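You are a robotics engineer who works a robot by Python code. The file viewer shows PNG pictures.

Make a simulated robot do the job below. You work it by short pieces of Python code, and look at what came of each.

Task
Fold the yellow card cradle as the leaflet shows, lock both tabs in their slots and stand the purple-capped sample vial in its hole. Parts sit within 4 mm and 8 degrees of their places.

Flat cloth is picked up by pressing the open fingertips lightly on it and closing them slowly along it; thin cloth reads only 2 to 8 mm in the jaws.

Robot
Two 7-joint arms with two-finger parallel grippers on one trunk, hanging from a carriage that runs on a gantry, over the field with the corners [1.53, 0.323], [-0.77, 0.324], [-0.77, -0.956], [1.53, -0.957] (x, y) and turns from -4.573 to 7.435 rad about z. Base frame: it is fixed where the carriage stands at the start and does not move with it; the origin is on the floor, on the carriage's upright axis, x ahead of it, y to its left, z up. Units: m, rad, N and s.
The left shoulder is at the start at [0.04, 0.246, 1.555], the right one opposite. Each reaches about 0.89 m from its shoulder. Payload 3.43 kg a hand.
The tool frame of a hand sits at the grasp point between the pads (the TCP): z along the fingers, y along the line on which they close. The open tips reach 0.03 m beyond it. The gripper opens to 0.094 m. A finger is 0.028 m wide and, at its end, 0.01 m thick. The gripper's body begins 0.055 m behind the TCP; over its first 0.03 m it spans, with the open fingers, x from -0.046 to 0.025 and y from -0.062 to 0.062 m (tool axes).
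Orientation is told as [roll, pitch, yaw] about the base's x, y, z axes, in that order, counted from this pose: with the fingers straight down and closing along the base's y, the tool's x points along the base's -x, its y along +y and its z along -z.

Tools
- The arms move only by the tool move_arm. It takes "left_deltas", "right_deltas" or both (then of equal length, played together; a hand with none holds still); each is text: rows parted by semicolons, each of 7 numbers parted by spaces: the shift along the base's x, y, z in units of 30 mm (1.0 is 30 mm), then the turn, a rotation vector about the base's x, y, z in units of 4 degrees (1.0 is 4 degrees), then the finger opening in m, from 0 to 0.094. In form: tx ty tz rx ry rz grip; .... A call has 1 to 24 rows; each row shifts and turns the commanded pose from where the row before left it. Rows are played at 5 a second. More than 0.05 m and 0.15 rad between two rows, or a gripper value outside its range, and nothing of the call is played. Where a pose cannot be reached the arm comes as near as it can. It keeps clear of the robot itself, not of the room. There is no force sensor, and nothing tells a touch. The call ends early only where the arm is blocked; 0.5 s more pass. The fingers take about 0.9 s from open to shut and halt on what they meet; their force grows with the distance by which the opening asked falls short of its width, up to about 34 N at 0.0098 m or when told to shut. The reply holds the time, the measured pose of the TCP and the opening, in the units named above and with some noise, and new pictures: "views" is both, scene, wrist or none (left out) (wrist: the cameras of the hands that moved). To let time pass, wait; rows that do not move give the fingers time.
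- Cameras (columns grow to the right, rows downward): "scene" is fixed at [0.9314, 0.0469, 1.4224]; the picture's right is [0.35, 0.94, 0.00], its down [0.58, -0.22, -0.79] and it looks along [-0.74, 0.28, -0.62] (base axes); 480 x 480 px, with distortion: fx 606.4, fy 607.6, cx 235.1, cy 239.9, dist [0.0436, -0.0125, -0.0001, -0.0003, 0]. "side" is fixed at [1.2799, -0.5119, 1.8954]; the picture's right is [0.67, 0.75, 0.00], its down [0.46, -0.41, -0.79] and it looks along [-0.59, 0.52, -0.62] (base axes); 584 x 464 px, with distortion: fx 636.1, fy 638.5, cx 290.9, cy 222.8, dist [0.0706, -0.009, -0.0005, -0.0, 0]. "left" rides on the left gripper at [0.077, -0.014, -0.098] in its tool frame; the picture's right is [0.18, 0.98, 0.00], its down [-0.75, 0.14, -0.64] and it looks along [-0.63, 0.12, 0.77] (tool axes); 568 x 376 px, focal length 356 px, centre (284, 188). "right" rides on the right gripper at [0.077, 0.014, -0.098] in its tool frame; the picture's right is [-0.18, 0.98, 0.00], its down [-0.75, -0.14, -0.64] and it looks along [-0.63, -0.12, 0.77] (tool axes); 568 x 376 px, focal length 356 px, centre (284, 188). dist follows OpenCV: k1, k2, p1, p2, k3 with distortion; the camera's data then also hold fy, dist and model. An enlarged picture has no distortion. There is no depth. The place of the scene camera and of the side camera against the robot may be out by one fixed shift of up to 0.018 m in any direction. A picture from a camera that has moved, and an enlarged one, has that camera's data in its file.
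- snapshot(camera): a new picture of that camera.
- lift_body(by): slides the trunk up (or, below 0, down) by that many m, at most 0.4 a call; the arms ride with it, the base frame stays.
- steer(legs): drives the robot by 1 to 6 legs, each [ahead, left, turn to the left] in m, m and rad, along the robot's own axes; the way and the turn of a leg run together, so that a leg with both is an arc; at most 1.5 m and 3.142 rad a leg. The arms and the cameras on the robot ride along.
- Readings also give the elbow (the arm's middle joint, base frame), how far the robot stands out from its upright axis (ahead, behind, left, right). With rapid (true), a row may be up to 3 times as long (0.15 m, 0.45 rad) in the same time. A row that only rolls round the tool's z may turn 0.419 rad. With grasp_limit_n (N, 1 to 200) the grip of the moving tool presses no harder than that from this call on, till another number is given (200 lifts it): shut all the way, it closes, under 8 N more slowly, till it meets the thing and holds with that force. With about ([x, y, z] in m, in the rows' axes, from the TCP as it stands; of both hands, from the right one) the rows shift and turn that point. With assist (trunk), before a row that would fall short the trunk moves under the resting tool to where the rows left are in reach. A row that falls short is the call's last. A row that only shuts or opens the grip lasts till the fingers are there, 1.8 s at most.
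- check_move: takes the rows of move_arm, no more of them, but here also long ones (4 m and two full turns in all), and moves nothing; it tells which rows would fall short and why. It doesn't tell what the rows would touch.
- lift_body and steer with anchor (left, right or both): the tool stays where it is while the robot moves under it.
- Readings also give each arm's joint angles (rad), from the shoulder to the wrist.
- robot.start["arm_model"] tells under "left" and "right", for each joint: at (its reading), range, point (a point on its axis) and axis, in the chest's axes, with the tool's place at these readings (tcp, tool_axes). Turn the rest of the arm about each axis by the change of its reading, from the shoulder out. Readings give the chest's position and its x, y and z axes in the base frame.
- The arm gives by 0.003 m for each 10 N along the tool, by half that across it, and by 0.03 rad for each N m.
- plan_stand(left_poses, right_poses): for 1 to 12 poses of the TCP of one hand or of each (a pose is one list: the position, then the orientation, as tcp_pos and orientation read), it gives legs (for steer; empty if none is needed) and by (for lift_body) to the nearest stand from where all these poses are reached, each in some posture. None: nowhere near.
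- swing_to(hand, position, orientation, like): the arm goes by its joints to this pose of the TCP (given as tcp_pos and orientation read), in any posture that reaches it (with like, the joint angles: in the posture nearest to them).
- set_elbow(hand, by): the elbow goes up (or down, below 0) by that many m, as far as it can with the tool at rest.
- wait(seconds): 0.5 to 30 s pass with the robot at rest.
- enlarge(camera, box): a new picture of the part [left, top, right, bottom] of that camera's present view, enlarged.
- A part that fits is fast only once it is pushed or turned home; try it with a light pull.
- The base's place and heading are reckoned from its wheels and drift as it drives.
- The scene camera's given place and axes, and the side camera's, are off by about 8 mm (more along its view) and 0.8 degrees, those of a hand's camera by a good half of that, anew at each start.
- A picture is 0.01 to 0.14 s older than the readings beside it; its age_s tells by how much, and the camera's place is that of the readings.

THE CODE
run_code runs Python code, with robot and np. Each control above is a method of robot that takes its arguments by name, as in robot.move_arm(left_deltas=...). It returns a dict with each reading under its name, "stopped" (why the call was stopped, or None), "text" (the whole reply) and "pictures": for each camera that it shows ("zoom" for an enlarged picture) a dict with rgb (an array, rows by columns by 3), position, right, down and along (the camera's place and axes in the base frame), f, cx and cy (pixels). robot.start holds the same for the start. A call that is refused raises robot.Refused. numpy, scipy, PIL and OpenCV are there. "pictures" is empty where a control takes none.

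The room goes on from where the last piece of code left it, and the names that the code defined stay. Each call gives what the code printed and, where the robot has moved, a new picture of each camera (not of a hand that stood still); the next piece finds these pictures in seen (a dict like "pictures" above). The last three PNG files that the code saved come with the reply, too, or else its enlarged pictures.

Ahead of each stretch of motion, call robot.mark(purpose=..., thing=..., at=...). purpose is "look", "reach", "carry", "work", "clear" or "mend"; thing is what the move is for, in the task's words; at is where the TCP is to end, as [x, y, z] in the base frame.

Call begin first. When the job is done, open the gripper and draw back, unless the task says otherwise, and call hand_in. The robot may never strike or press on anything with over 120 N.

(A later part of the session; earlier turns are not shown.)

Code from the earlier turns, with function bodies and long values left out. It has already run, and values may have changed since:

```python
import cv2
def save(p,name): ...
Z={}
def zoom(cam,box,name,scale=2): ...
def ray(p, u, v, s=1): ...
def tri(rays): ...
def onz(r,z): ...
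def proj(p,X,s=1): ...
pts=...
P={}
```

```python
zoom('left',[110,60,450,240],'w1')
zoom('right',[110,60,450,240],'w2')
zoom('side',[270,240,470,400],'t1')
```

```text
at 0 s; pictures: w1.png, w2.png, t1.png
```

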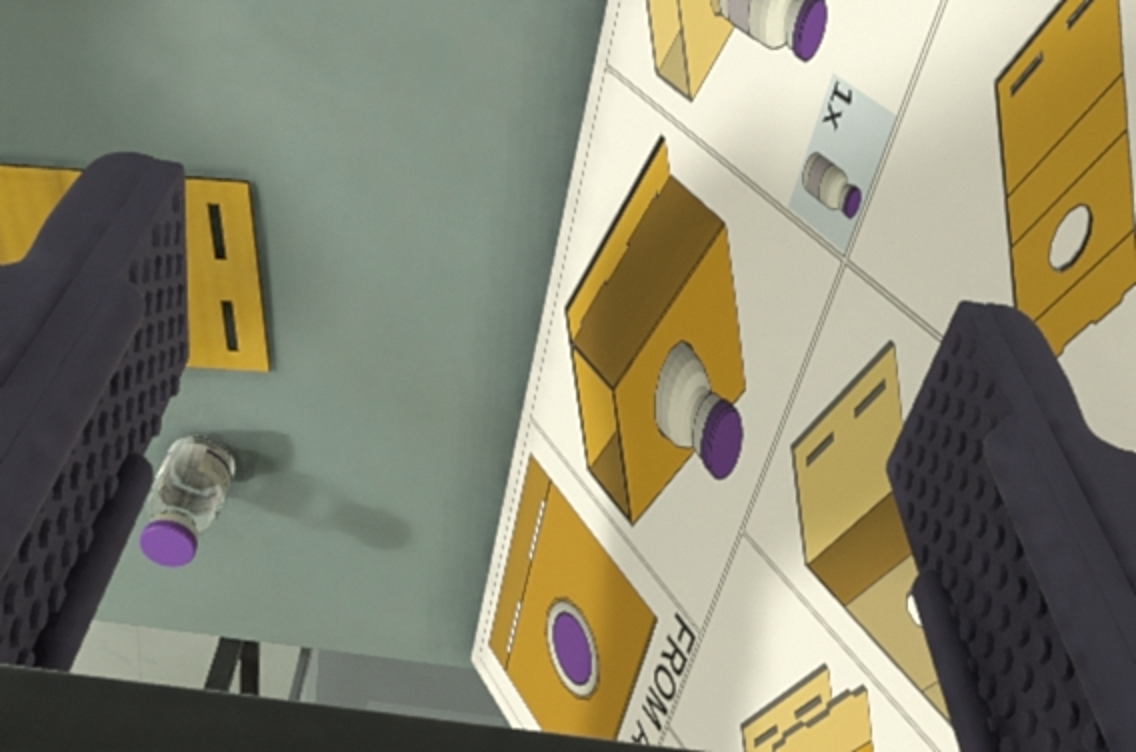

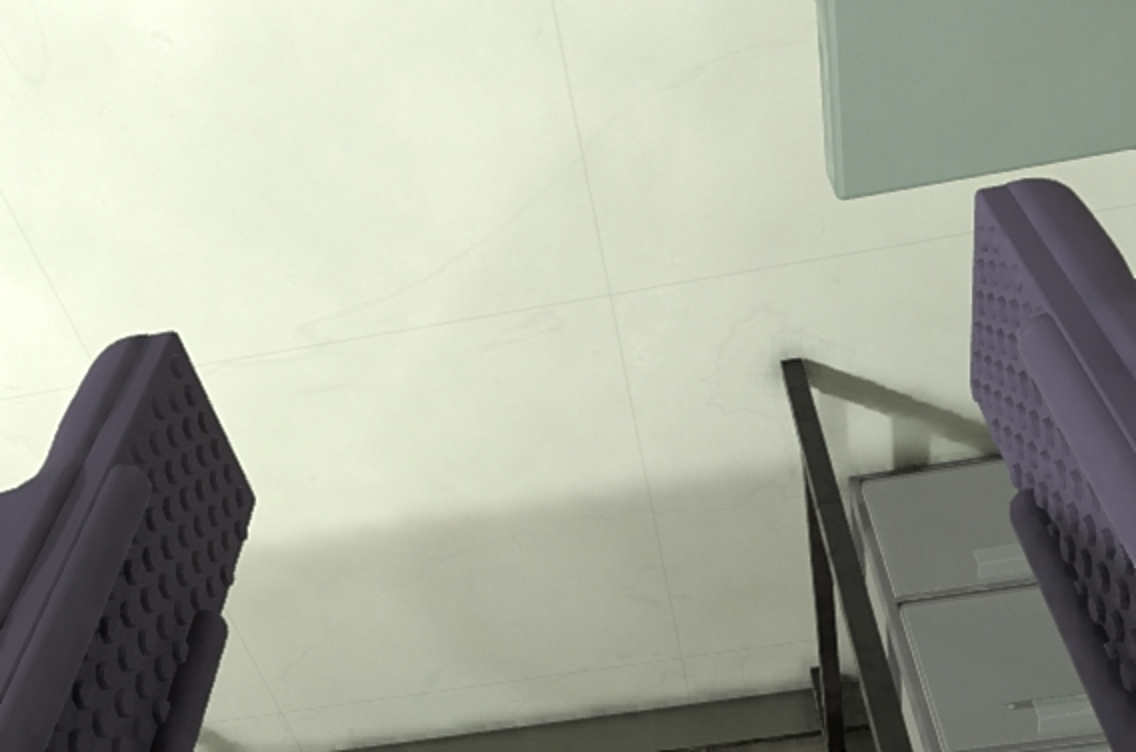

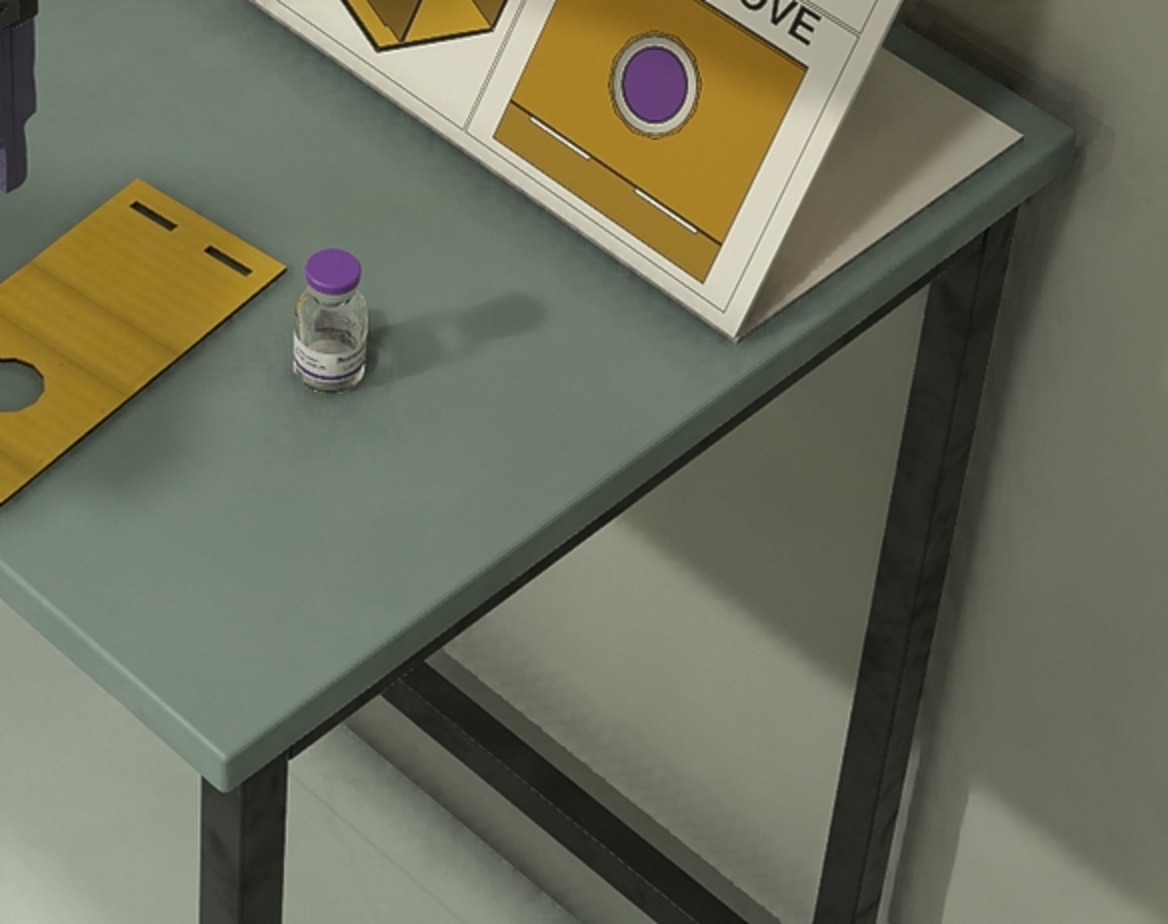

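```python
from scipy.spatial.transform import Rotation as Rot
from scipy.optimize import least_squares
R0=np.diag([-1.,1,-1])
def Rof(o): return Rot.from_euler('xyz',o).as_matrix()@R0
def oof(R): return Rot.from_matrix(R@R0).as_euler('xyz')
S=robot.start
for c in ['scene','side','left','right']: Z[c+'0']=S['pictures'][c]
camof={'s1':'scene','s2':'scene','d1':'side','l1':'left','l2':'left','g1':'side','g2':'scene','g3':'side','g4':'scene','g5':'side','g6':'side','w1':'left','w2':'right','t1':'side','scene0':'scene','side0':'side','left0':'left','right0':'right'}
def hp(r,h): return (np.array(r[h+'_tcp_pos']),Rof(r[h+'_orientation']),r[h+'_grip_width'])
state={0:{'left':hp(S,'left'),'right':hp(S,'right')}}
stof={k:0 for k in camof}
def corr(p,c6):
    # camera corrected in its own axes
    Rc=np.array([p['right'],p['down'],p['along']]).T
    U,_,Vt=np.linalg.svd(Rc);Rc=U@Vt
    R2=Rc@Rot.from_rotvec(c6[3:]).as_matrix()
    q=dict(p);q['position']=np.array(p['position'])+Rc@c6[:3];q['right'],q['down'],q['along']=R2.T
    return q
OBS=[]  # (pic,scale,u,v,feature)
def add(pic,s,d):
    for f,(u,v) in d.items(): OBS.append((pic,s,u,v,f))
cardname={'tab_-x':('end',-1),'tab_+x':('end',1),'base_-x':('lip',-1),'base_+x':('lip',1),
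'c1_-x':('c1',-1),'c1_+x':('c1',1),'c2_-x':('c2',-1),'c2_+x':('c2',1),'c3_-x':('c3',-1),'c3_+x':('c3',1)}
for k,v in pts.items():
    for n,u,w in v: OBS.append((n,2,u,w,('card',0,k) if k!='cap' else ('pt','cap')))
add('l1',2,{('card',0,'tab_-x'):(238,98),('card',0,'tab_+x'):(431,587),('card',0,'t1a'):(261,163),('card',0,'t1b'):(247,175),('card',0,'t1c'):(293,287),('card',0,'t1d'):(315,298),('card',0,'t2a'):(361,415),('card',0,'t2b'):(348,424),('card',0,'t2c'):(387,523),('card',0,'t2d'):(410,534)})
add('l2',2,{('card',0,'base_-x'):(619,68),('card',0,'base_+x'):(654,382),('card',0,'slot1_a'):(571,102),('card',0,'slot1_b'):(552,102),('card',0,'slot1_c'):(583,197),('card',0,'slot1_d'):(564,196),('card',0,'slot2_a'):(592,265),('card',0,'slot2_b'):(574,264),('card',0,'slot2_c'):(603,349),('card',0,'slot2_d'):(585,348),('pt','cap'):(486,672)})
T=lambda h,sx,sy:('tip',h,sx,sy)
Sc=lambda h,sx,sy:('scr',h,sx,sy)
add('w1',2,{T('left',1,-1):(183,165),T('left',-1,-1):(189,362),T('left',1,1):(961,302),T('left',-1,1):(888,468),('pt','lf_b+'):(472,661)})
add('w2',2,{T('right',1,-1):(176,332),T('right',-1,-1):(255,499),T('right',1,1):(976,191),T('right',-1,1):(972,395),('tab','tcorner'):(845,197)})
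add('g2',2,{T('left',-1,1):(717,740),T('left',1,1):(644,681),T('left',-1,-1):(221,819),Sc('left',-1,-2):(319,286),Sc('left',-1,-1):(421,274),Sc('left',-1,2):(759,232)})
add('g6',2,{T('left',-1,1):(775,630),T('left',1,1):(680,577),T('left',-1,-1):(398,806),Sc('left',-1,-2):(464,363),Sc('left',-1,-1):(539,330),Sc('left',-1,2):(786,223),('pt','lf_t-'):(1010,414)})
add('g4',2,{T('right',-1,1):(443,917),Sc('right',-1,1):(45,318),Sc('right',-1,2):(252,270),('tab','bl1'):(710,151),('tab','bl2'):(762,166)})
add('g5',2,{T('right',-1,1):(847,556),T('right',1,1):(733,468),T('right',-1,-1):(356,851),Sc('right',-1,-2):(411,387),Sc('right',-1,-1):(509,331),Sc('right',-1,2):(834,146),('tab','bl1'):(15,151),('tab','bl2'):(68,152)})
add('left0',1,{Sc('left',1,-2):(70,270),Sc('left',1,-1):(177,281),Sc('left',1,1):(410,308),Sc('left',1,2):(495,317)})
add('right0',1,{Sc('right',1,-2):(54,352),Sc('right',1,-1):(146,343),Sc('right',1,1):(395,316),Sc('right',1,2):(507,303)})
add('t1',2,{('pt','lf_b+'):(737,340),('tab','tcorner'):(227,760)})
add('g1',2,{('pt','lf_b-'):(749,357)})
add('scene0',1,{('pt','lf_b+'):(437,456),('pt','lf_b-'):(286,245),('pt','lf_t-'):(389,83)})
# parameters: name -> (init, sigma)
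PAR={}
for c,s in [('scene',1),('side',1),('left',.55),('right',.55)]:
    PAR[c]=(np.zeros(6),np.r_[[.008*s]*3,[.012*s]*3] if s<1 else np.r_[[.012]*3,[.012]*3])
PAR['card0']=(np.array([.447,.221,.09]),np.array([1,1,1.]))
PAR['ztop']=(np.array([.8]),np.array([1.]));PAR['th']=(np.array([.003]),np.array([.001]))
# W/2, lip, slot u0,u1, slot v0,v1, c2,c3,end,tab, tab v: base0,base1,tip0,tip1, hole
PAR['dim']=(np.array([.044,.07,.055,.06,.0095,.034,-.031,-.087,-.116,-.119,.01,.033,.012,.031,-.059]),np.ones(15))
PAR['tip']=(np.array([.013,0,.03]),np.array([.002,.001,.0005]))
PAR['scr']=(np.array([.022,.024,.042,-.065]),np.ones(4)*.02)
for k,v in {'cap':P['cap'],'lf_b+':[.63,.42,.8],'lf_b-':[.2,.42,.8],'lf_t-':[.2,.5,1.05]}.items(): PAR[k]=(np.array(v,float),np.ones(3))
for k,v in {'bl1':[.15,.2],'bl2':[.15,.2],'tcorner':[.65,.1]}.items(): PAR[k]=(np.array(v,float),np.ones(2))
def addstate(i):
    for h in ['left','right']: PAR[('st',i,h)]=(np.zeros(6),np.r_[[.0005]*3,[.0015]*3])
addstate(0)
def carduv(k,d):
    W,lip,s0,s1,v0,v1,c2,c3,end,tab,b0,b1,t0,t1,ho=d
    return {'tab_-x':(end,-W),'tab_+x':(end,W),'base_-x':(lip,-W),'base_+x':(lip,W),'c1_-x':(0,-W),'c1_+x':(0,W),'c2_-x':(c2,-W),'c2_+x':(c2,W),'c3_-x':(c3,-W),'c3_+x':(c3,W),
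    'slot1_a':(s1,-v1),'slot1_b':(s0,-v1),'slot1_c':(s1,-v0),'slot1_d':(s0,-v0),'slot2_a':(s1,v0),'slot2_b':(s0,v0),'slot2_c':(s1,v1),'slot2_d':(s0,v1),
    't1a':(end,-b1),'t1b':(tab,-t1),'t1c':(tab,-t0),'t1d':(end,-b0),'t2a':(end,b0),'t2b':(tab,t0),'t2c':(tab,t1),'t2d':(end,b1),'hole':(ho,0)}[k]
def c2w(c,u,v,z):
    return np.array([c[0]+v*np.cos(c[2])-u*np.sin(c[2]),c[1]+v*np.sin(c[2])+u*np.cos(c[2]),z])
def handpose(X,i,h):
    p,R,g=state[i][h];e=X[('st',i,h)]
    return p+e[:3],Rot.from_rotvec(e[3:]).as_matrix()@R,g
def feat(X,f,i):
    if f[0]=='card':
        u,v=carduv(f[2],X['dim']);return c2w(X['card%d'%f[1]],u,v,X['ztop'][0])
    if f[0]=='pt': return X[f[1]]
    if f[0]=='tab': return np.r_[X[f[1]],X['ztop'][0]-X['th'][0]]
    p,R,g=handpose(X,i,f[1])
    if f[0]=='tip':
        w,dy,zt=X['tip'];return p+R@np.array([f[2]*w,f[3]*(g/2+dy),zt])
    xs,y1,y2,zs=X['scr'];return p+R@np.array([f[2]*xs,np.sign(f[3])*(y1 if abs(f[3])==1 else y2),zs])
def cam(X,pic):
    c=camof[pic];q=corr(Z[pic],X[c])
    if c in('left','right'):
        i=stof[pic];p,R,g=state[i][c];e=X[('st',i,c)];dR=Rot.from_rotvec(e[3:]).as_matrix()
        q['position']=p+e[:3]+dR@(q['position']-p)
        for a in('right','down','along'): q[a]=dR@q[a]
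    return q
def unpack(x):
    X={};i=0
    for k,(v,s) in PAR.items(): X[k]=x[i:i+len(v)];i+=len(v)
    return X
def resid(x,show=False):
    X=unpack(x);r=[];C={}
    for pic,s,u,v,f in OBS:
        if pic not in C: C[pic]=cam(X,pic)
        e=proj(C[pic],feat(X,f,stof[pic]),s)-[u,v]
        sg=2.0 if s==2 else 0.8
        if f[0]=='card' and f[2][0]=='c': sg*=2
        if f[1] in('tcorner','lf_b+','lf_b-','lf_t-'): sg*=2.5
        if show and np.linalg.norm(e)>2.5*sg: print('big',pic,f,e)
        r+=list(e/sg)
    for k,(v,s) in PAR.items(): r+=list((X[k]-v)/s)
    return np.array(r)
X={}
def solve():
    global X
    x0=np.concatenate([X.get(k,v) for k,(v,s) in PAR.items()])
    sol=least_squares(resid,x0,loss='soft_l1',f_scale=2,x_scale=1e-3,max_nfev=40)
    X=unpack(sol.x);sd=unpack(np.sqrt(np.diag(np.linalg.inv(sol.jac.T@sol.jac))))
    resid(sol.x,True);print('rms',np.sqrt(np.mean(sol.fun**2)))
    return sd
sd=solve()
for k in X: print(k,X[k],'+-',sd[k])
```

```text
big w2 ('tip', 'right', -1, 1) [-1.3946 -5.2804]
rms 0.43368412892305114
scene [-0.0054 -0.0003  0.0042  0.0177  0.0008 -0.0025] +- [0.0012 0.0011 0.0016 0.0015 0.0017 0.0012]
side [-0.0057 -0.0067  0.0039 -0.001   0.0015  0.0068] +- [0.0022 0.002  0.003  0.0014 0.0016 0.0014]
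left [ 0.001  -0.0003 -0.0032  0.0049 -0.0001 -0.0045] +- [0.0002 0.0004 0.0006 0.0016 0.0013 0.0013]
right [-0.004  -0.0032 -0.0013  0.0031  0.0082  0.0064] +- [0.0002 0.0004 0.0006 0.0024 0.002  0.002 ]
card0 [0.4346 0.2233 0.1151] +- [0.0007 0.0006 0.0015]
ztop [0.8015] +- [0.0009]
th [0.0029] +- [0.0007]
dim [ 0.042   0.0694  0.0535  0.058   0.0091  0.033  -0.0318 -0.0877 -0.117  -0.1199  0.01    0.0321  0.0119  0.03   -0.0599] +- [0.0001 0.0004 0.0004 0.0004 0.0001 0.0001 0.0005 0.0005 0.0005 0.0005 0.0001 0.0002 0.0001 0.0002 0.0005]
tip [0.0137 0.0011 0.03  ] +- [0.0001 0.0001 0.0005]
scr [ 0.0245  0.0217  0.0394 -0.0641] +- [0.0003 0.0001 0.0001 0.0006]
cap [0.5222 0.269  0.8574] +- [0.0007 0.0006 0.0009]
lf_b+ [0.626  0.4035 0.8036] +- [0.0018 0.0019 0.0025]
lf_b- [0.2081 0.4055 0.8064] +- [0.0133 0.0099 0.0129]
lf_t- [0.2064 0.5578 1.0643] +- [0.0105 0.0101 0.0078]
bl1 [0.1407 0.1928] +- [0.0013 0.0009]
bl2 [0.1485 0.2008] +- [0.0013 0.0008]
tcorner [0.6383 0.1026] +- [0.0016 0.0015]
('st', 0, 'left') [ 0.     -0.      0.0002  0.0007 -0.0007  0.0002] +- [0.0005 0.0005 0.0005 0.0011 0.0013 0.0013]
('st', 0, 'right') [-0.      0.     -0.0002 -0.0003 -0.0002 -0.    ] +- [0.0005 0.0005 0.0005 0.0012 0.0014 0.0014]
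at 0 s; pictures: none, as the robot has not moved
```

```python
AM=S['arm_model']
def fk(h,q,chest):
    m=AM[h];R=np.eye(3);t=np.zeros(3);ptsj=[];axs=[]
    for i in range(7):
        p=R@np.array(m['point'][i])+t;a=R@np.array(m['axis'][i]);a/=np.linalg.norm(a)
        ptsj.append(p+chest);axs.append(a)
        Ri=Rot.from_rotvec(a*(q[i]-m['at'][i])).as_matrix()
        R=Ri@R;t=Ri@(t-p)+p
    return R@np.array(m['tcp'])+t+chest,R@np.array(m['tool_axes']).T,np.array(ptsj),np.array(axs)
def ik(h,q,p,R,chest,it=60):
    q=np.array(q,float);rg=np.array(AM[h]['range'])
    for _ in range(it):
        pp,RR,pj,ax=fk(h,q,chest)
        e=np.r_[p-pp,0.3*Rot.from_matrix(R@RR.T).as_rotvec()]
        if np.linalg.norm(e)<1e-5: break
        J=np.r_[np.cross(ax,pp-pj).T,0.3*ax.T]
        mid=rg.mean(1);half=(rg[:,1]-rg[:,0])/2
        w=np.diag(np.clip(1-np.abs((q-mid)/half)**6,0.02,1))
        dq=w@J.T@np.linalg.solve(J@w@J.T+1e-4*np.eye(6),e)
        dq*=min(1,0.15/np.abs(dq).max());q=np.clip(q+dq,rg[:,0],rg[:,1])
    return q,np.linalg.norm(e)
ZT=0.7986;TH=0.0029
def axes(c):
    return np.array([np.cos(c[2]),np.sin(c[2]),0]),np.array([-np.sin(c[2]),np.cos(c[2]),0]),np.array([0,0,1.])
def Rlean(c,tau):
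    v,u,z=axes(c);t=np.radians(tau)
    zt=-np.sin(t)*u-np.cos(t)*z;xt=-np.cos(t)*u+np.sin(t)*z
    return np.array([xt,np.cross(zt,xt),zt]).T
def pose(c,u,z,tau,tp=(0,0,0.03),v=0):
    # tool point tp (tool axes) at card coords u,v (mm), z mm over the table
    R=Rlean(c,tau);return c2w(c,u/1e3,v/1e3,ZT+z/1e3)-R@np.array(tp),R
LOW=(-0.014,0,0.03);UP=(0.014,0,0.03)
c0=X['card0'].copy();c1=np.array([0.428,0.186,0.0])
Ls=[pose(c0,40,30,40,LOW),pose(c0,40,3,40,LOW),pose(c1,40,3,40,LOW),pose(c1,120,80,30,LOW),pose(c1,80,36,40),pose(c1,55,15,45,UP)]
Rs=[pose(c1,-92,-10,-90,LOW),pose(c1,-92,45,-90,LOW),pose(c1,15,56,-90),pose(c1,20,45,-45),pose(c1,25,23,0),pose(c1,15,15,25)]
pl=lambda L:[list(p)+list(oof(R)) for p,R in L]
r=robot.plan_stand(left_poses=pl(Ls),right_poses=pl(Rs));print(r['text'])
def interp(a,b,n):
    dv=Rot.from_matrix(b[1]@a[1].T).as_rotvec()
    return [(a[0]+(b[0]-a[0])*k/n,Rot.from_rotvec(dv*k/n).as_matrix()@a[1]) for k in range(1,n+1)]
for dz in(-0.2,-0.3):
  for h,L in(('left',Ls),('right',Rs)):
    chest=np.array([0,0,1.554+dz]);q=np.array(S[h+'_joint angles']);cur=fk(h,q,chest)[:2]
    for g in L:
        for pp,RR in interp(cur,g,20): q,e=ik(h,q,pp,RR,chest)
        cur=g;pj=fk(h,q,chest)[2]
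        print(dz,h,np.round(q,2),round(e,4),'elb',np.round(pj[3],3),'j5',np.round(pj[4],3),'j6',np.round(pj[5],3))
```

```text
code10:38: UserWarning: Gimbal lock detected. Setting third angle to zero since it is not possible to uniquely determine all angles.
  r=robot.plan_stand(left_poses=pl(Ls),right_poses=pl(Rs));print(r['text'])
legs: [[0.0, 0.075, 0.0], [0.0, 0.0, 0.262]]
by: -0.5
-0.2 left [ 0.33 -0.39  0.87  1.6   0.16 -1.96  0.81] 0.0 elb [0.163 0.138 1.056] j5 [0.369 0.33  1.016] j6 [0.415 0.393 1.006]
-0.2 left [ 0.34 -0.38  0.91  1.52  0.14 -1.89  0.79] 0.0 elb [0.165 0.142 1.055] j5 [0.369 0.331 0.994] j6 [0.415 0.393 0.979]
-0.2 left [ 0.29 -0.4   0.79  1.52  0.19 -1.9   0.75] 0.0 elb [0.153 0.134 1.053] j5 [0.378 0.299 0.994] j6 [0.428 0.357 0.979]
-0.2 left [ 0.29 -0.31  0.74  1.73 -0.   -2.01  0.95] 0.0229 elb [0.157 0.164 1.045] j5 [0.372 0.35  1.063] j6 [0.428 0.404 1.076]
-0.2 left [ 0.36 -0.35  0.92  1.53  0.   -2.    0.84] 0.0 elb [0.174 0.154 1.055] j5 [0.375 0.35  1.009] j6 [0.428 0.407 1.003]
-0.2 left [ 0.4  -0.34  1.01  1.4   0.01 -1.95  0.77] 0.0 elb [0.184 0.158 1.059] j5 [0.377 0.349 0.975] j6 [0.428 0.406 0.959]
-0.2 right [ 0.59 -0.1  -1.57  0.13 -0.    1.33  0.59] 0.0042 elb [ 0.226 -0.18   1.077] j5 [ 0.383 -0.145  0.842] j6 [ 0.425 -0.127  0.779]
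-0.2 right [ 0.63  0.26 -1.54  0.85 -0.05  0.98  0.6 ] 0.0 elb [ 0.239 -0.302  1.083] j5 [ 0.392 -0.17   0.883] j6 [ 0.428 -0.126  0.83 ]
-0.2 right [ 0.65  0.05 -1.53  0.77 -0.06  0.85  0.61] 0.0 elb [ 0.247 -0.233  1.084] j5 [ 0.394 -0.07   0.903] j6 [ 0.428 -0.019  0.855]
-0.2 right [ 0.97  0.09 -1.67  1.21 -0.53 -0.03  0.87] 0.0 elb [ 0.319 -0.246  1.16 ] j5 [ 0.43  -0.006  1.053] j6 [0.428 0.05  0.999]
-0.2 right [ 0.58 -0.4  -0.72  0.71 -0.46 -1.42 -0.27] 0.0697 elb [ 0.225 -0.095  1.112] j5 [0.421 0.095 1.03 ] j6 [0.445 0.167 1.014]
-0.2 right [ 0.68 -0.4  -0.92  0.4  -0.03 -1.63 -0.52] 0.223 elb [ 0.245 -0.091  1.131] j5 [0.425 0.075 0.986] j6 [0.474 0.126 0.952]
-0.3 left [ 0.35 -0.4   0.79  1.85  0.11 -2.01  0.97] 0.0721 elb [0.171 0.134 0.96 ] j5 [0.368 0.336 0.997] j6 [0.413 0.398 1.009]
-0.3 left [ 0.34 -0.4   0.8   1.79  0.12 -2.01  0.93] 0.0481 elb [0.166 0.135 0.958] j5 [0.368 0.334 0.974] j6 [0.414 0.397 0.981]
-0.3 left [ 0.28 -0.4   0.66  1.78  0.18 -2.01  0.88] 0.0544 elb [0.151 0.132 0.953] j5 [0.377 0.304 0.975] j6 [0.427 0.363 0.981]
-0.3 left [ 0.37 -0.29  0.67  1.93 -0.   -2.01  1.04] 0.1163 elb [0.182 0.168 0.955] j5 [0.377 0.354 1.049] j6 [0.425 0.405 1.081]
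-0.3 left [ 0.4  -0.38  0.84  1.79 -0.   -2.01  0.94] 0.086 elb [0.185 0.142 0.964] j5 [0.378 0.349 0.991] j6 [0.427 0.408 1.005]
-0.3 left [ 0.42 -0.4   0.93  1.69  0.02 -2.01  0.87] 0.0685 elb [0.187 0.137 0.967] j5 [0.379 0.347 0.957] j6 [0.427 0.408 0.961]
-0.3 right [ 0.44 -0.03 -0.14  0.55 -1.47  0.1  -0.57] 0.0 elb [ 0.213 -0.23   0.962] j5 [ 0.432 -0.204  0.781] j6 [ 0.428 -0.126  0.775]
-0.3 right [ 0.29 -0.03 -0.11  1.01 -1.47  0.03 -0.27] 0.0 elb [ 0.166 -0.233  0.938] j5 [ 0.429 -0.204  0.832] j6 [ 0.428 -0.126  0.83 ]
-0.3 right [ 0.3  -0.28 -0.02  0.93 -1.39 -0.21 -0.35] 0.0 elb [ 0.167 -0.153  0.953] j5 [ 0.422 -0.095  0.839] j6 [ 0.428 -0.019  0.855]
-0.3 right [ 0.35 -0.32 -0.3   1.32 -1.33 -1.01  0.18] 0.0 elb [ 0.176 -0.132  0.964] j5 [ 0.44  -0.025  0.982] j6 [0.428 0.05  0.999]
-0.3 right [ 1.21 -0.4  -1.48  0.6  -1.44 -0.4   1.08] 0.0853 elb [ 0.321 -0.085  1.15 ] j5 [0.492 0.136 1.099] j6 [0.467 0.152 1.026]
-0.3 right [ 1.41 -0.4  -2.39  0.58 -1.47  0.45  1.41] 0.2953 elb [ 0.336 -0.094  1.184] j5 [0.519 0.086 1.061] j6 [0.538 0.039 1.001]
at 0 s; pictures: scene, side
```

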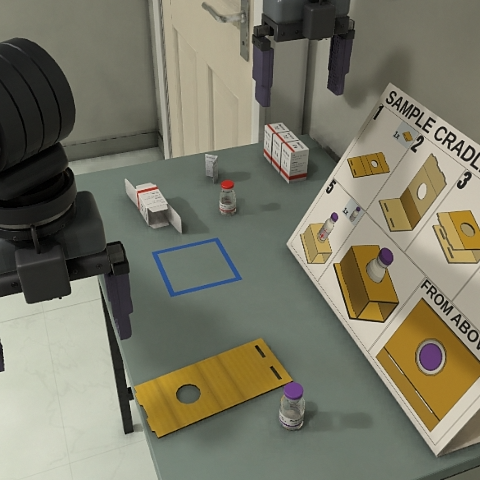

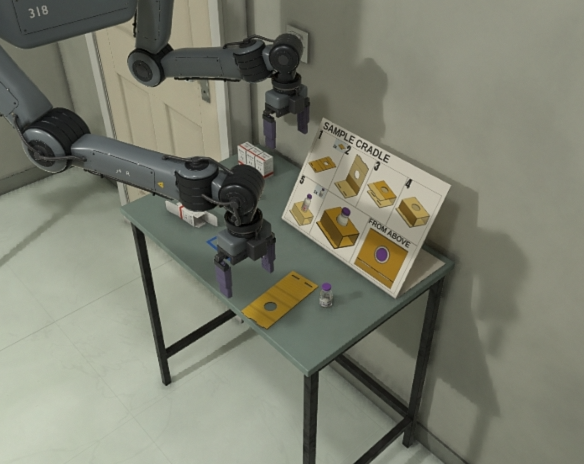

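```python
import warnings;warnings.filterwarnings('ignore')
import time
def tostand(g,st):
    Rz=Rot.from_euler('z',-st[2]).as_matrix()
    return Rz@(g[0]-np.array([st[0],st[1],0])),Rz@g[1]
def fromstand(p,st): return Rot.from_euler('z',st[2]).apply(p)+np.array([st[0],st[1],0])
def rv2R(a,th):
    K=np.array([[0,-a[2],a[1]],[a[2],0,-a[0]],[-a[1],a[0],0]]);return np.eye(3)+np.sin(th)*K+(1-np.cos(th))*K@K
AMn={h:{k:np.array(AM[h][k],float) for k in('point','axis','at','range','tcp','tool_axes')} for h in AM}
for h in AMn: AMn[h]['axis']/=np.linalg.norm(AMn[h]['axis'],axis=1)[:,None]
def fk(h,q,chest):
    m=AMn[h];R=np.eye(3);t=np.zeros(3);pj=np.zeros((7,3));ax=np.zeros((7,3))
    for i in range(7):
        p=R@m['point'][i]+t;a=R@m['axis'][i];pj[i]=p+chest;ax[i]=a
        Ri=rv2R(a,q[i]-m['at'][i]);R=Ri@R;t=Ri@(t-p)+p
    return R@m['tcp']+t+chest,R@m['tool_axes'].T,pj,ax
def ik2(h,q,p,R,chest,it=12,ns=0.05):
    q=np.array(q,float);rg=AMn[h]['range']
    for k in range(it):
        pp,RR,pj,ax=fk(h,q,chest);D=R@RR.T
        e=np.r_[p-pp,0.15*np.array([D[2,1]-D[1,2],D[0,2]-D[2,0],D[1,0]-D[0,1]])]
        J=np.r_[np.cross(ax,pp-pj).T,0.3*ax.T]
        Jp=J.T@np.linalg.inv(J@J.T+1e-4*np.eye(6))
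        g=np.exp(-(q-rg[:,0])/0.25)-np.exp(-(rg[:,1]-q)/0.25)
        dq=Jp@e+(ns*4*(g-Jp@J@g) if k<it-3 else 0)
        dq*=min(1,0.2/(np.abs(dq).max()+1e-9));q=np.clip(q+dq,rg[:,0],rg[:,1])
    return q,np.linalg.norm(e)
def evalstand(st,verbose=False):
    out=[]
    chest=np.array([0,0,1.554+st[3]])
    for h,L in(('left',Ls),('right',Rs)):
        q=np.array(S[h+'_joint angles']);cur=fk(h,q,chest)[:2];rg=AMn[h]['range'];m=9;em=0
        for i,g in enumerate(L):
            g=tostand(g,st)
            for pp,RR in interp(cur,g,8 if i==0 else 3): q,e=ik2(h,q,pp,RR,chest,8)
            q,e=ik2(h,q,g[0],g[1],chest,12)
            cur=g;pj=fromstand(fk(h,q,chest)[2],st)
            mg=np.minimum(q-rg[:,0],rg[:,1]-q).min();m=min(m,mg);em=max(em,e)
            if verbose: print(h,np.round(q,2),round(e,4),'elb',np.round(pj[3],3),'j5',np.round(pj[4],3),'j6',np.round(pj[5],3))
        out+=[round(m,2),round(em,3)]
    return out
t0=time.time();res=[]
for bx in(0,0.1,0.2):
  for by in(0.1,0.17,0.24):
    for hd in(0,0.2):
      for dz in(-0.12,-0.2,-0.28):
        o=evalstand((bx,by,hd,dz));res.append(((bx,by,hd,dz),o))
res.sort(key=lambda a:-(min(a[1][0],a[1][2])-10*(a[1][1]+a[1][3])))
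for a in res[:14]: print(a)
print(time.time()-t0)
```

```text
((0.2, 0.24, 0.2, -0.28), [np.float64(0.01), np.float64(0.0), np.float64(0.12), np.float64(0.0)])
((0.2, 0.24, 0, -0.28), [np.float64(0.0), np.float64(0.005), np.float64(0.06), np.float64(0.0)])
((0.1, 0.24, 0, -0.28), [np.float64(0.0), np.float64(0.016), np.float64(0.13), np.float64(0.0)])
((0.1, 0.24, 0.2, -0.28), [np.float64(0.0), np.float64(0.02), np.float64(0.22), np.float64(0.0)])
((0.2, 0.17, 0.2, -0.2), [np.float64(0.0), np.float64(0.031), np.float64(0.07), np.float64(0.0)])
((0.2, 0.1, 0.2, -0.2), [np.float64(0.0), np.float64(0.019), np.float64(0.0), np.float64(0.015)])
((0, 0.17, 0.2, -0.28), [np.float64(0.0), np.float64(0.035), np.float64(0.15), np.float64(0.0)])
((0.1, 0.1, 0.2, -0.2), [np.float64(0.0), np.float64(0.017), np.float64(0.0), np.float64(0.025)])
((0.2, 0.17, 0.2, -0.28), [np.float64(0.0), np.float64(0.042), np.float64(0.05), np.float64(0.0)])
((0, 0.24, 0, -0.28), [np.float64(0.0), np.float64(0.043), np.float64(0.13), np.float64(0.0)])
((0.1, 0.17, 0.2, -0.28), [np.float64(0.0), np.float64(0.053), np.float64(0.14), np.float64(0.0)])
((0.2, 0.17, 0, -0.28), [np.float64(0.0), np.float64(0.024), np.float64(0.0), np.float64(0.035)])
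((0.1, 0.17, 0.2, -0.2), [np.float64(0.0), np.float64(0.063), np.float64(0.12), np.float64(0.0)])
((0.1, 0.17, 0, -0.2), [np.float64(0.0), np.float64(0.047), np.float64(0.0), np.float64(0.017)])
7.690474033355713
at 0 s; pictures: none, as the robot has not moved
```

```python
for st in[(0.1,0.24,0.0,-0.2),(0.15,0.24,0.2,-0.25),(0.15,0.2,0.3,-0.25)]:
    print(st);print(evalstand(st,True))
zoom('side',[0,0,300,240],'a',2)
```

```text
(0.1, 0.24, 0.0, -0.2)
left [-0.17 -0.4  -0.02  1.81  1.4  -1.74  0.22] 0.0778 elb [0.119 0.353 1.042] j5 [0.404 0.361 1.03 ] j6 [0.414 0.433 1.001]
left [-0.12 -0.4   0.12  1.74  1.39 -1.67  0.09] 0.1321 elb [0.134 0.357 1.039] j5 [0.414 0.396 1.009] j6 [0.415 0.468 0.98 ]
left [-0.14 -0.4   0.03  1.7   1.26 -1.65  0.19] 0.1383 elb [0.128 0.355 1.04 ] j5 [0.41  0.365 1.002] j6 [0.427 0.436 0.972]
left [-0.22 -0.21 -0.3   2.03  0.97 -1.87  0.88] 0.0 elb [0.097 0.408 1.026] j5 [0.37  0.351 1.08 ] j6 [0.428 0.404 1.076]
left [-0.16 -0.4  -0.04  1.79  1.26 -1.83  0.29] 0.0321 elb [0.121 0.353 1.042] j5 [0.406 0.354 1.028] j6 [0.428 0.423 1.   ]
left [-0.07 -0.4   0.15  1.62  1.4  -1.81 -0.02] 0.0983 elb [0.15  0.358 1.039] j5 [0.429 0.392 0.988] j6 [0.428 0.464 0.958]
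right [ 0.49  0.53 -1.38  0.67 -0.87  1.36 -0.28] 0.0 elb [ 0.29  -0.15   1.085] j5 [ 0.449 -0.142  0.848] j6 [ 0.428 -0.126  0.775]
right [ 0.36  0.75 -1.14  1.11 -0.8   1.13 -0.08] 0.0 elb [ 0.248 -0.215  1.108] j5 [ 0.434 -0.159  0.9  ] j6 [ 0.428 -0.126  0.83 ]
right [ 0.28  0.67 -1.05  1.34 -0.64  0.86  0.1 ] 0.0 elb [ 0.233 -0.195  1.086] j5 [ 0.422 -0.07   0.913] j6 [ 0.428 -0.019  0.855]
right [ 0.44  0.78 -1.12  1.85 -0.77 -0.16  0.5 ] 0.0 elb [ 0.262 -0.225  1.124] j5 [ 0.434 -0.012  1.046] j6 [0.428 0.05  0.999]
right [ 1.15  0.25 -1.86  1.72 -1.24 -0.46  1.45] 0.0 elb [ 0.443 -0.06   1.209] j5 [0.462 0.207 1.112] j6 [0.428 0.211 1.042]
right [ 1.33 -0.26 -2.26  1.38 -1.35 -0.06  1.72] 0.0 elb [0.448 0.103 1.258] j5 [0.433 0.328 1.083] j6 [0.428 0.294 1.013]
[np.float64(0.0), np.float64(0.138), np.float64(0.11), np.float64(0.0)]
(0.15, 0.24, 0.2, -0.25)
left [-0.34 -0.39 -0.39  1.99  1.13 -1.8   0.62] 0.0 elb [0.095 0.336 1.004] j5 [0.378 0.329 1.032] j6 [0.415 0.393 1.006]
left [-0.32 -0.4  -0.31  1.89  1.25 -1.76  0.42] 0.0324 elb [0.101 0.337 1.002] j5 [0.386 0.338 1.003] j6 [0.41  0.406 0.972]
left [-0.31 -0.4  -0.39  1.83  1.18 -1.74  0.47] 0.0369 elb [0.103 0.335 1.003] j5 [0.386 0.309 1.   ] j6 [0.422 0.371 0.969]
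left [-0.23 -0.11 -0.55  2.16  0.81 -1.97  1.13] 0.0 elb [0.102 0.428 0.972] j5 [0.363 0.362 1.065] j6 [0.428 0.404 1.076]
left [-0.3  -0.34 -0.37  1.97  1.04 -1.9   0.63] 0.0 elb [0.101 0.354 0.994] j5 [0.385 0.345 1.023] j6 [0.428 0.407 1.003]
left [-0.26 -0.4  -0.25  1.81  1.24 -1.89  0.3 ] 0.0275 elb [0.118 0.342 0.998] j5 [0.402 0.35  0.984] j6 [0.424 0.418 0.954]
right [-0.15  0.8  -0.59  1.26 -1.    1.02 -0.33] 0.0 elb [ 0.272 -0.221  1.053] j5 [ 0.449 -0.167  0.837] j6 [ 0.428 -0.126  0.775]
right [-0.33  0.93 -0.48  1.57 -0.75  0.97 -0.06] 0.0 elb [ 0.249 -0.26   1.093] j5 [ 0.432 -0.17   0.894] j6 [ 0.428 -0.126  0.83 ]
right [-0.28  0.82 -0.55  1.76 -0.61  0.71  0.1 ] 0.0 elb [ 0.244 -0.234  1.063] j5 [ 0.423 -0.078  0.905] j6 [ 0.428 -0.019  0.855]
right [-0.11  0.96 -0.64  2.22 -0.74 -0.32  0.53] 0.0 elb [ 0.293 -0.254  1.093] j5 [ 0.44  -0.017  1.037] j6 [0.428 0.05  0.999]
right [ 1.32  0.36 -2.01  2.11 -1.23 -0.46  1.91] 0.0 elb [ 0.564 -0.023  1.211] j5 [0.461 0.223 1.111] j6 [0.428 0.211 1.042]
right [ 1.51 -0.14 -2.28  1.83 -1.27  0.01  2.15] 0.0 elb [0.548 0.141 1.263] j5 [0.427 0.327 1.084] j6 [0.428 0.294 1.013]
[np.float64(0.0), np.float64(0.037), np.float64(0.2), np.float64(0.0)]
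(0.15, 0.2, 0.3, -0.25)
left [-0.29 -0.35 -0.37  1.96  1.04 -1.89  0.65] 0.0 elb [0.095 0.308 0.994] j5 [0.378 0.327 1.025] j6 [0.415 0.393 1.006]
left [-0.28 -0.4  -0.3   1.87  1.12 -1.84  0.49] 0.0006 elb [0.104 0.296 0.999] j5 [0.387 0.325 1.006] j6 [0.415 0.393 0.979]
left [-0.27 -0.4  -0.39  1.82  1.07 -1.83  0.52] 0.0025 elb [0.105 0.294 1.   ] j5 [0.39  0.294 1.005] j6 [0.428 0.358 0.978]
left [-0.2  -0.14 -0.47  2.13  0.72 -2.01  1.06] 0.0125 elb [0.098 0.376 0.972] j5 [0.367 0.357 1.063] j6 [0.428 0.404 1.076]
left [-0.25 -0.32 -0.33  1.93  0.94 -1.97  0.63] 0.0 elb [0.103 0.321 0.988] j5 [0.385 0.343 1.017] j6 [0.428 0.407 1.003]
left [-0.23 -0.4  -0.23  1.78  1.09 -1.95  0.37] 0.0054 elb [0.119 0.303 0.996] j5 [0.401 0.34  0.985] j6 [0.427 0.409 0.958]
right [-0.32  0.74 -0.43  1.35 -0.93  0.94 -0.29] 0.0 elb [ 0.273 -0.248  1.048] j5 [ 0.446 -0.172  0.835] j6 [ 0.428 -0.126  0.775]
right [-0.49  0.85 -0.34  1.64 -0.72  0.89 -0.05] 0.0 elb [ 0.255 -0.284  1.086] j5 [ 0.431 -0.175  0.89 ] j6 [ 0.428 -0.126  0.83 ]
right [-0.39  0.74 -0.46  1.79 -0.58  0.64  0.08] 0.0 elb [ 0.256 -0.254  1.054] j5 [ 0.424 -0.082  0.901] j6 [ 0.428 -0.019  0.855]
right [-0.21  0.88 -0.57  2.24 -0.71 -0.43  0.52] 0.0 elb [ 0.314 -0.269  1.075] j5 [ 0.444 -0.02   1.03 ] j6 [0.428 0.05  0.999]
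right [ 1.33  0.32 -2.    2.08 -1.23 -0.45  2.03] 0.0 elb [ 0.588 -0.007  1.212] j5 [0.458 0.226 1.112] j6 [0.428 0.211 1.042]
right [ 1.5  -0.14 -2.27  1.78 -1.26  0.06  2.2 ] 0.0 elb [0.554 0.143 1.262] j5 [0.424 0.324 1.085] j6 [0.428 0.294 1.013]
[np.float64(0.0), np.float64(0.013), np.float64(0.2), np.float64(0.0)]
at 0 s; pictures: a.png
```

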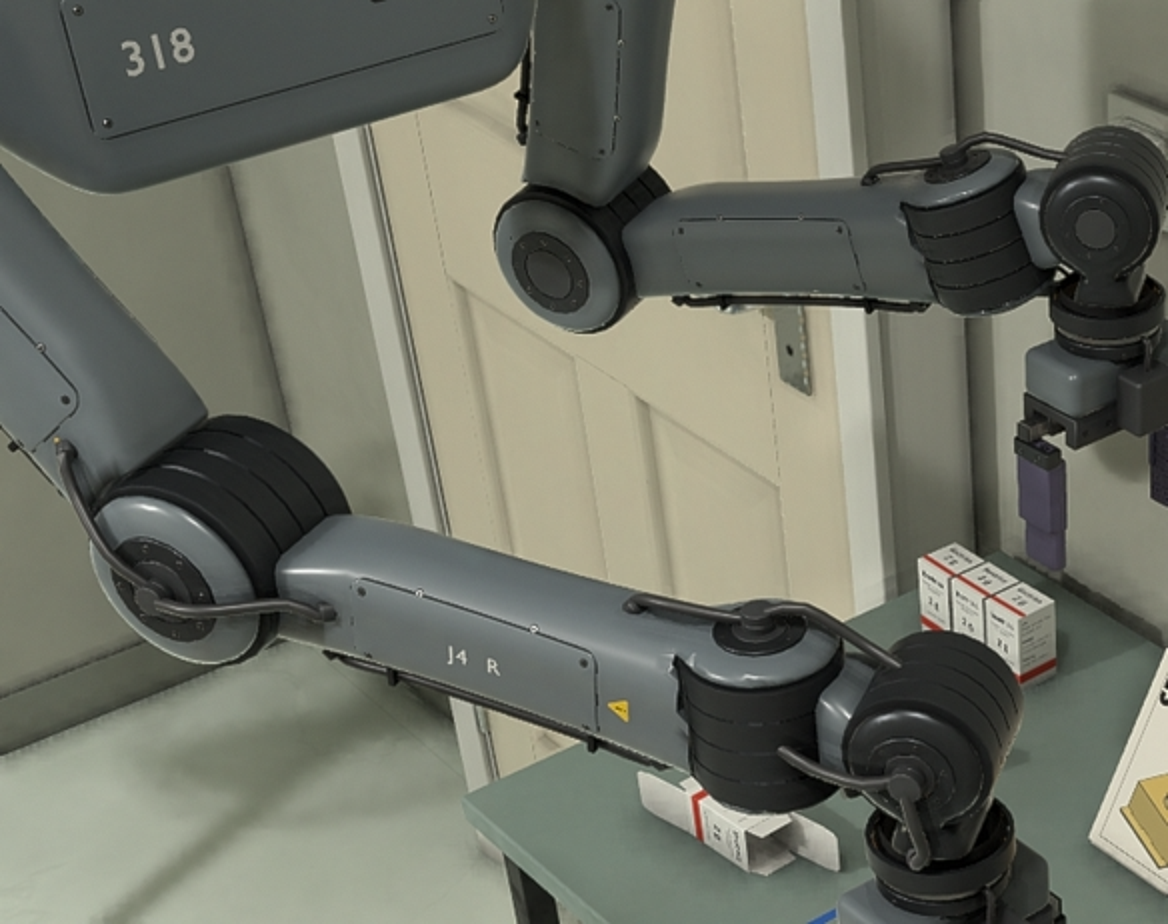

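```python
print('table back corner',onz(ray(cam(X,'t1'),1072,133,2),ZT))
camof['a']='side';stof['a']=0
print('far back corner',onz(ray(cam(X,'a'),1000,553,2),ZT),'far front',onz(ray(cam(X,'a'),467,795,2),ZT))
print('boxes',onz(ray(cam(X,'scene0'),289,184),ZT),onz(ray(cam(X,'scene0'),306,178),ZT))
lf0=np.array([0.405,0.80]);lf1=np.array([0.558,1.064])
def dleaf(p):
    d=lf1-lf0;t=np.clip((p[1:]-lf0)@d/(d@d),0,1);dy=np.linalg.norm(p[1:]-lf0-t*d)
    dx=max(0,0.206-p[0],p[0]-0.626);return np.hypot(dx,dy)
def clear(pj):
    c=9
    for a,b in((pj[1],pj[3]),(pj[3],pj[4]),(pj[4],pj[5])):
        for t in np.linspace(0,1,6):
            p=a+(b-a)*t;c=min(c,dleaf(p),0.61-p[1])
    return c
rng=np.random.default_rng(0)
def sols(h,g,st,n=40):
    chest=np.array([0,0,1.554+st[3]]);gg=tostand(g,st);rg=AMn[h]['range'];out=[]
    for k in range(n):
        q=rg[:,0]+(rg[:,1]-rg[:,0])*(0.15+0.7*rng.random(7))
        q,e=ik2(h,q,gg[0],gg[1],chest,45,ns=0)
        pp,RR,pj,_=fk(h,q,chest)
        if e<1e-3 and np.trace(RR@gg[1].T)>2.99:
            pj=fromstand(pj,st);out.append((np.minimum(q-rg[:,0],rg[:,1]-q).min(),clear(pj),q,pj))
    return out
for st in[(0.1,0.15,0.0,-0.12),(0.1,0.15,0.0,-0.22),(0.2,0.15,0.3,-0.2),(0.2,0.1,0.5,-0.2),(0.3,0.0,0.9,-0.2)]:
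    o=sols('left',Ls[0],st,60);o.sort(key=lambda a:a[2][2]);print(st)
    for m,c,q,pj in o[::max(1,len(o)//7)]: print('  m %.2f c %.3f'%(m,c),np.round(q,2),np.round(pj[3],3),np.round(pj[4],3))
```

```text
table back corner [0.639  0.6152 0.7986]
far back corner [-0.1469  0.6169  0.7986] far front [-0.15    0.1064  0.7986]
boxes [0.026  0.4949 0.7986] [0.0174 0.5354 0.7986]
(0.1, 0.15, 0.0, -0.12)
  m 0.00 c 0.036 [ 1.25  0.6  -2.57  1.7   0.21 -0.02 -2.16] [0.406 0.574 1.318] [0.41  0.444 1.066]
  m 0.00 c 0.036 [ 1.25  0.6  -2.57  1.7   0.21 -0.02 -2.16] [0.406 0.574 1.318] [0.41  0.444 1.066]
  m 0.11 c 0.021 [ 1.2   0.66 -2.46  1.7   0.12 -0.01 -2.22] [0.392 0.589 1.31 ] [0.41  0.443 1.066]
  m 0.13 c 0.019 [ 1.19  0.67 -2.44  1.7   0.11 -0.01 -2.23] [0.389 0.591 1.308] [0.41  0.443 1.066]
  m 0.50 c -0.019 [ 0.82  0.84 -1.85  1.7  -0.26 -0.03 -2.5 ] [0.316 0.629 1.259] [0.41  0.444 1.065]
  m 0.39 c -0.023 [ 0.63  0.86 -1.56  1.69 -0.41 -0.06 -2.61] [0.283 0.633 1.236] [0.411 0.446 1.064]
  m 0.33 c -0.021 [ 0.51  0.85 -1.39  1.68 -0.5  -0.08 -2.67] [0.264 0.631 1.222] [0.412 0.447 1.062]
  m 0.16 c -0.005 [ 0.23  0.77 -0.97  1.66 -0.71 -0.17 -2.84] [0.216 0.615 1.185] [0.412 0.452 1.057]
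  m 0.00 c 0.108 [ 1.23 -0.4   2.46  1.56  1.26 -0.58 -1.35] [0.433 0.282 1.303] [0.453 0.432 1.062]
(0.1, 0.15, 0.0, -0.22)
  m 0.00 c -0.006 [ 1.51  0.76 -2.57  2.01  0.05 -0.08 -2.14] [0.396 0.616 1.291] [0.414 0.446 1.064]
  m 0.26 c -0.034 [ 1.34  0.89 -2.3   2.01 -0.15 -0.09 -2.24] [0.361 0.644 1.261] [0.414 0.446 1.063]
  m 0.48 c -0.047 [ 1.18  0.96 -2.09  2.01 -0.27 -0.1  -2.3 ] [0.336 0.657 1.238] [0.415 0.447 1.062]
  m 0.51 c -0.054 [ 1.04  0.99 -1.89  2.   -0.37 -0.11 -2.35] [0.316 0.664 1.219] [0.415 0.448 1.062]
  m 0.51 c -0.057 [ 0.86  1.01 -1.66  2.   -0.48 -0.13 -2.4 ] [0.294 0.667 1.198] [0.415 0.449 1.061]
  m 0.52 c -0.056 [ 0.62  1.01 -1.36  1.99 -0.62 -0.16 -2.47] [0.266 0.666 1.169] [0.416 0.451 1.059]
  m 0.46 c -0.048 [ 0.39  0.96 -1.05  1.98 -0.76 -0.2  -2.54] [0.237 0.658 1.139] [0.417 0.453 1.056]
  m 0.38 c -0.027 [ 0.18  0.85 -0.74  1.96 -0.93 -0.27 -2.63] [0.205 0.637 1.103] [0.418 0.456 1.052]
(0.2, 0.15, 0.3, -0.2)
  m 0.00 c -0.016 [ 1.42  0.5  -2.57  2.01  0.04 -0.13 -2.23] [0.407 0.626 1.284] [0.417 0.448 1.062]
  m 0.00 c -0.016 [ 1.42  0.5  -2.57  2.01  0.04 -0.13 -2.23] [0.407 0.626 1.284] [0.417 0.448 1.062]
  m 0.49 c -0.059 [ 0.91  0.8  -1.83  2.   -0.5  -0.18 -2.51] [0.288 0.669 1.19 ] [0.417 0.451 1.058]
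  m 0.38 c -0.047 [ 0.6   0.82 -1.43  1.98 -0.73 -0.24 -2.62] [0.239 0.657 1.147] [0.417 0.455 1.054]
  m 0.32 c -0.033 [ 0.44  0.79 -1.22  1.97 -0.84 -0.28 -2.68] [0.215 0.643 1.124] [0.417 0.457 1.051]
  m 0.20 c 0.011 [ 0.16  0.67 -0.82  1.95 -1.09 -0.38 -2.8 ] [0.171 0.599 1.08 ] [0.417 0.461 1.044]
  m 0.13 c 0.013 [ 0.01  0.53 -0.58  1.92 -1.27 -0.48 -2.88] [0.146 0.554 1.053] [0.416 0.465 1.037]
  m 0.00 c 0.114 [-0.29 -0.19 -0.32  1.89  1.47 -2.    0.19] [0.125 0.306 1.029] [0.41  0.317 1.026]
  m 0.00 c 0.114 [-0.29 -0.19 -0.32  1.89  1.47 -2.    0.19] [0.125 0.306 1.029] [0.41  0.317 1.026]
(0.2, 0.1, 0.5, -0.2)
  m 0.00 c 0.022 [ 1.49  0.4  -2.57  1.89 -0.02  0.09 -2.26] [0.339 0.588 1.302] [0.404 0.438 1.069]
  m 0.00 c 0.022 [ 1.49  0.4  -2.56  1.89 -0.03  0.09 -2.26] [0.338 0.588 1.302] [0.404 0.439 1.069]
  m 0.49 c -0.010 [ 1.15  0.66 -2.02  1.87 -0.51  0.03 -2.52] [0.251 0.62  1.224] [0.408 0.441 1.067]
  m 0.33 c 0.004 [ 0.81  0.72 -1.56  1.84 -0.82 -0.06 -2.68] [0.198 0.606 1.164] [0.411 0.446 1.063]
  m 0.18 c 0.036 [ 0.48  0.65 -1.1   1.81 -1.11 -0.2  -2.82] [0.156 0.566 1.107] [0.413 0.453 1.056]
  m 0.14 c 0.035 [ 0.38  0.6  -0.95  1.79 -1.21 -0.26 -2.86] [0.145 0.546 1.088] [0.413 0.456 1.052]
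  m 0.09 c 0.045 [ 0.29  0.54 -0.8   1.77 -1.31 -0.33 -2.91] [0.136 0.522 1.07 ] [0.413 0.459 1.047]
  m 0.07 c 0.054 [ 0.23  0.49 -0.7   1.76 -1.39 -0.38 -2.94] [0.132 0.503 1.058] [0.413 0.462 1.044]
  m 0.02 c 0.114 [-0.23 -0.31 -0.19  1.83  0.96 -1.99  0.39] [0.13  0.219 1.035] [0.396 0.319 1.024]
(0.3, 0.0, 0.9, -0.2)
  m 0.00 c 0.113 [ 1.54  0.33 -2.57  1.76 -0.2   0.4  -2.54] [0.262 0.497 1.316] [0.395 0.418 1.078]
  m 0.00 c 0.113 [ 1.54  0.33 -2.57  1.76 -0.2   0.4  -2.54] [0.262 0.497 1.316] [0.395 0.418 1.077]
  m 0.00 c 0.113 [ 1.54  0.33 -2.57  1.76 -0.2   0.4  -2.54] [0.262 0.497 1.316] [0.395 0.418 1.077]
  m 0.00 c 0.113 [ 1.54  0.33 -2.57  1.76 -0.2   0.4  -2.54] [0.262 0.497 1.316] [0.395 0.418 1.077]
  m 0.00 c 0.113 [ 1.54  0.33 -2.57  1.76 -0.2   0.4  -2.54] [0.262 0.497 1.316] [0.395 0.418 1.077]
  m 0.10 c 0.108 [ 1.49  0.39 -2.46  1.75 -0.32  0.39 -2.6 ] [0.243 0.502 1.302] [0.397 0.418 1.078]
  m 0.24 c 0.105 [ 1.41  0.46 -2.32  1.74 -0.47  0.36 -2.69] [0.221 0.505 1.282] [0.4   0.419 1.078]
  m 0.26 c 0.105 [ 1.35  0.5  -2.22  1.73 -0.58  0.34 -2.74] [0.206 0.505 1.267] [0.402 0.42  1.078]
  m 0.26 c 0.105 [ 1.34  0.51 -2.21  1.73 -0.58  0.34 -2.74] [0.205 0.505 1.266] [0.402 0.42  1.078]
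  m 0.22 c 0.106 [ 1.3   0.53 -2.14  1.73 -0.65  0.32 -2.78] [0.196 0.504 1.256] [0.403 0.422 1.078]
  m 0.11 c 0.114 [ 1.12  0.59 -1.88  1.7  -0.88  0.24 -2.89] [0.168 0.494 1.217] [0.406 0.427 1.076]
  m 0.00 c 0.112 [ 0.93  0.61 -1.58  1.66 -1.09  0.14 -3.  ] [0.147 0.474 1.176] [0.409 0.434 1.072]
  m 0.00 c 0.111 [ 0.91  0.61 -1.57  1.66 -1.1   0.13 -3.  ] [0.146 0.473 1.174] [0.409 0.434 1.072]
at 0 s; pictures: none, as the robot has not moved
```

```python
def Rdiag(c,tau,az):
    # hand leans by tau toward azimuth az (deg, card axes: 90=+u, 180=-v); camera on the upper side
    return Rot.from_euler('z',az-90,degrees=True).as_matrix()@Rlean(c,tau)
def poseL(c,u,z,tau=52,az=145,tp=LOW,v=0):
    R=Rdiag(c,tau,az);return c2w(c,u/1e3,v/1e3,ZT+z/1e3)-R@np.array(tp),R
Ls=[poseL(c0,42,30),poseL(c0,42,3),poseL(c1,42,3),poseL(c1,105,70,v=-60),poseL(c1,78,36),poseL(c1,62,10)]
t0=time.time();res=[]
for bx in(0,0.07,0.14):
  for by in(0.04,0.1,0.16,0.22):
    for hd in(0,0.2,0.4):
      for dz in(-0.2,-0.27,-0.34):
        o=evalstand((bx,by,hd,dz));res.append(((bx,by,hd,dz),[float(a) for a in o]))
res.sort(key=lambda a:-(min(a[1][0],a[1][2])-10*(a[1][1]+a[1][3])))
for a in res[:16]: print(a)
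evalstand(res[0][0],True)
```

```text
((0, 0.22, 0.2, -0.2), [0.06, 0.0, 0.14, 0.0])
((0, 0.22, 0.2, -0.27), [0.0, 0.002, 0.18, 0.0])
((0, 0.22, 0, -0.27), [0.0, 0.006, 0.08, 0.0])
((0.07, 0.22, 0.2, -0.2), [0.0, 0.018, 0.16, 0.0])
((0.07, 0.22, 0, -0.27), [0.0, 0.021, 0.09, 0.0])
((0.07, 0.22, 0.2, -0.27), [0.0, 0.036, 0.2, 0.0])
((0, 0.22, 0.4, -0.2), [0.0, 0.038, 0.18, 0.0])
((0.07, 0.22, 0, -0.34), [0.0, 0.057, 0.1, 0.0])
((0.07, 0.22, 0, -0.2), [0.03, 0.076, 0.09, 0.0])
((0, 0.22, 0, -0.2), [0.0, 0.077, 0.06, 0.001])
((0.14, 0.04, 0.4, -0.34), [0.0, 0.09, 0.0, 0.0])
((0, 0.22, 0.4, -0.27), [0.0, 0.109, 0.2, 0.0])
((0, 0.22, 0, -0.34), [0.0, 0.113, 0.09, 0.0])
((0.07, 0.22, 0.2, -0.34), [0.0, 0.119, 0.24, 0.0])
((0.07, 0.22, 0.4, -0.2), [0.0, 0.122, 0.17, 0.0])
((0.07, 0.04, 0.4, -0.34), [0.0, 0.127, 0.04, 0.0])
left [-0.36 -0.34 -0.15  1.75 -0.3  -0.7   2.62] 0.0 elb [-0.068  0.336  1.046] j5 [0.208 0.356 0.977] j6 [0.285 0.343 0.975]
left [-0.3  -0.19 -0.26  1.66 -0.26 -0.61  2.77] 0.0 elb [-0.064  0.383  1.029] j5 [0.21  0.365 0.955] j6 [0.285 0.343 0.948]
left [-0.27 -0.2  -0.3   1.61 -0.32 -0.63  2.76] 0.0 elb [-0.052  0.383  1.028] j5 [0.221 0.352 0.953] j6 [0.293 0.322 0.948]
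left [-0.47 -0.21 -0.12  2.   -0.62 -0.79  2.87] 0.0 elb [-0.116  0.373  1.045] j5 [0.162 0.417 1.006] j6 [0.233 0.385 1.015]
left [-0.29 -0.22 -0.19  1.75 -0.46 -0.74  2.8 ] 0.0 elb [-0.059  0.379  1.03 ] j5 [0.221 0.388 0.978] j6 [0.293 0.358 0.981]
left [-0.28 -0.2  -0.24  1.66 -0.39 -0.66  2.77] 0.0 elb [-0.055  0.384  1.028] j5 [0.221 0.372 0.958] j6 [0.293 0.342 0.955]
right [ 0.49  0.54 -1.31  0.53 -0.58  1.46  0.02] 0.0 elb [ 0.265 -0.128  1.087] j5 [ 0.426 -0.134  0.852] j6 [ 0.428 -0.126  0.775]
right [ 0.36  0.76 -1.06  0.98 -0.65  1.22  0.07] 0.0 elb [ 0.236 -0.202  1.112] j5 [ 0.423 -0.153  0.903] j6 [ 0.428 -0.126  0.83 ]
right [ 0.3   0.68 -0.94  1.2  -0.56  0.93  0.2 ] 0.0 elb [ 0.225 -0.183  1.092] j5 [ 0.415 -0.065  0.916] j6 [ 0.428 -0.019  0.855]
right [ 0.46  0.83 -1.02  1.71 -0.75 -0.06  0.55] 0.0 elb [ 0.257 -0.216  1.139] j5 [ 0.43  -0.008  1.051] j6 [0.428 0.05  0.999]
right [ 1.12  0.4  -1.7   1.54 -1.25 -0.4   1.3 ] 0.0 elb [ 0.393 -0.058  1.209] j5 [0.458 0.203 1.113] j6 [0.428 0.211 1.042]
right [ 1.35 -0.1  -2.24  1.19 -1.33  0.01  1.56] 0.0 elb [0.393 0.107 1.261] j5 [0.427 0.327 1.084] j6 [0.428 0.294 1.013]
at 0 s; pictures: none, as the robot has not moved
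```

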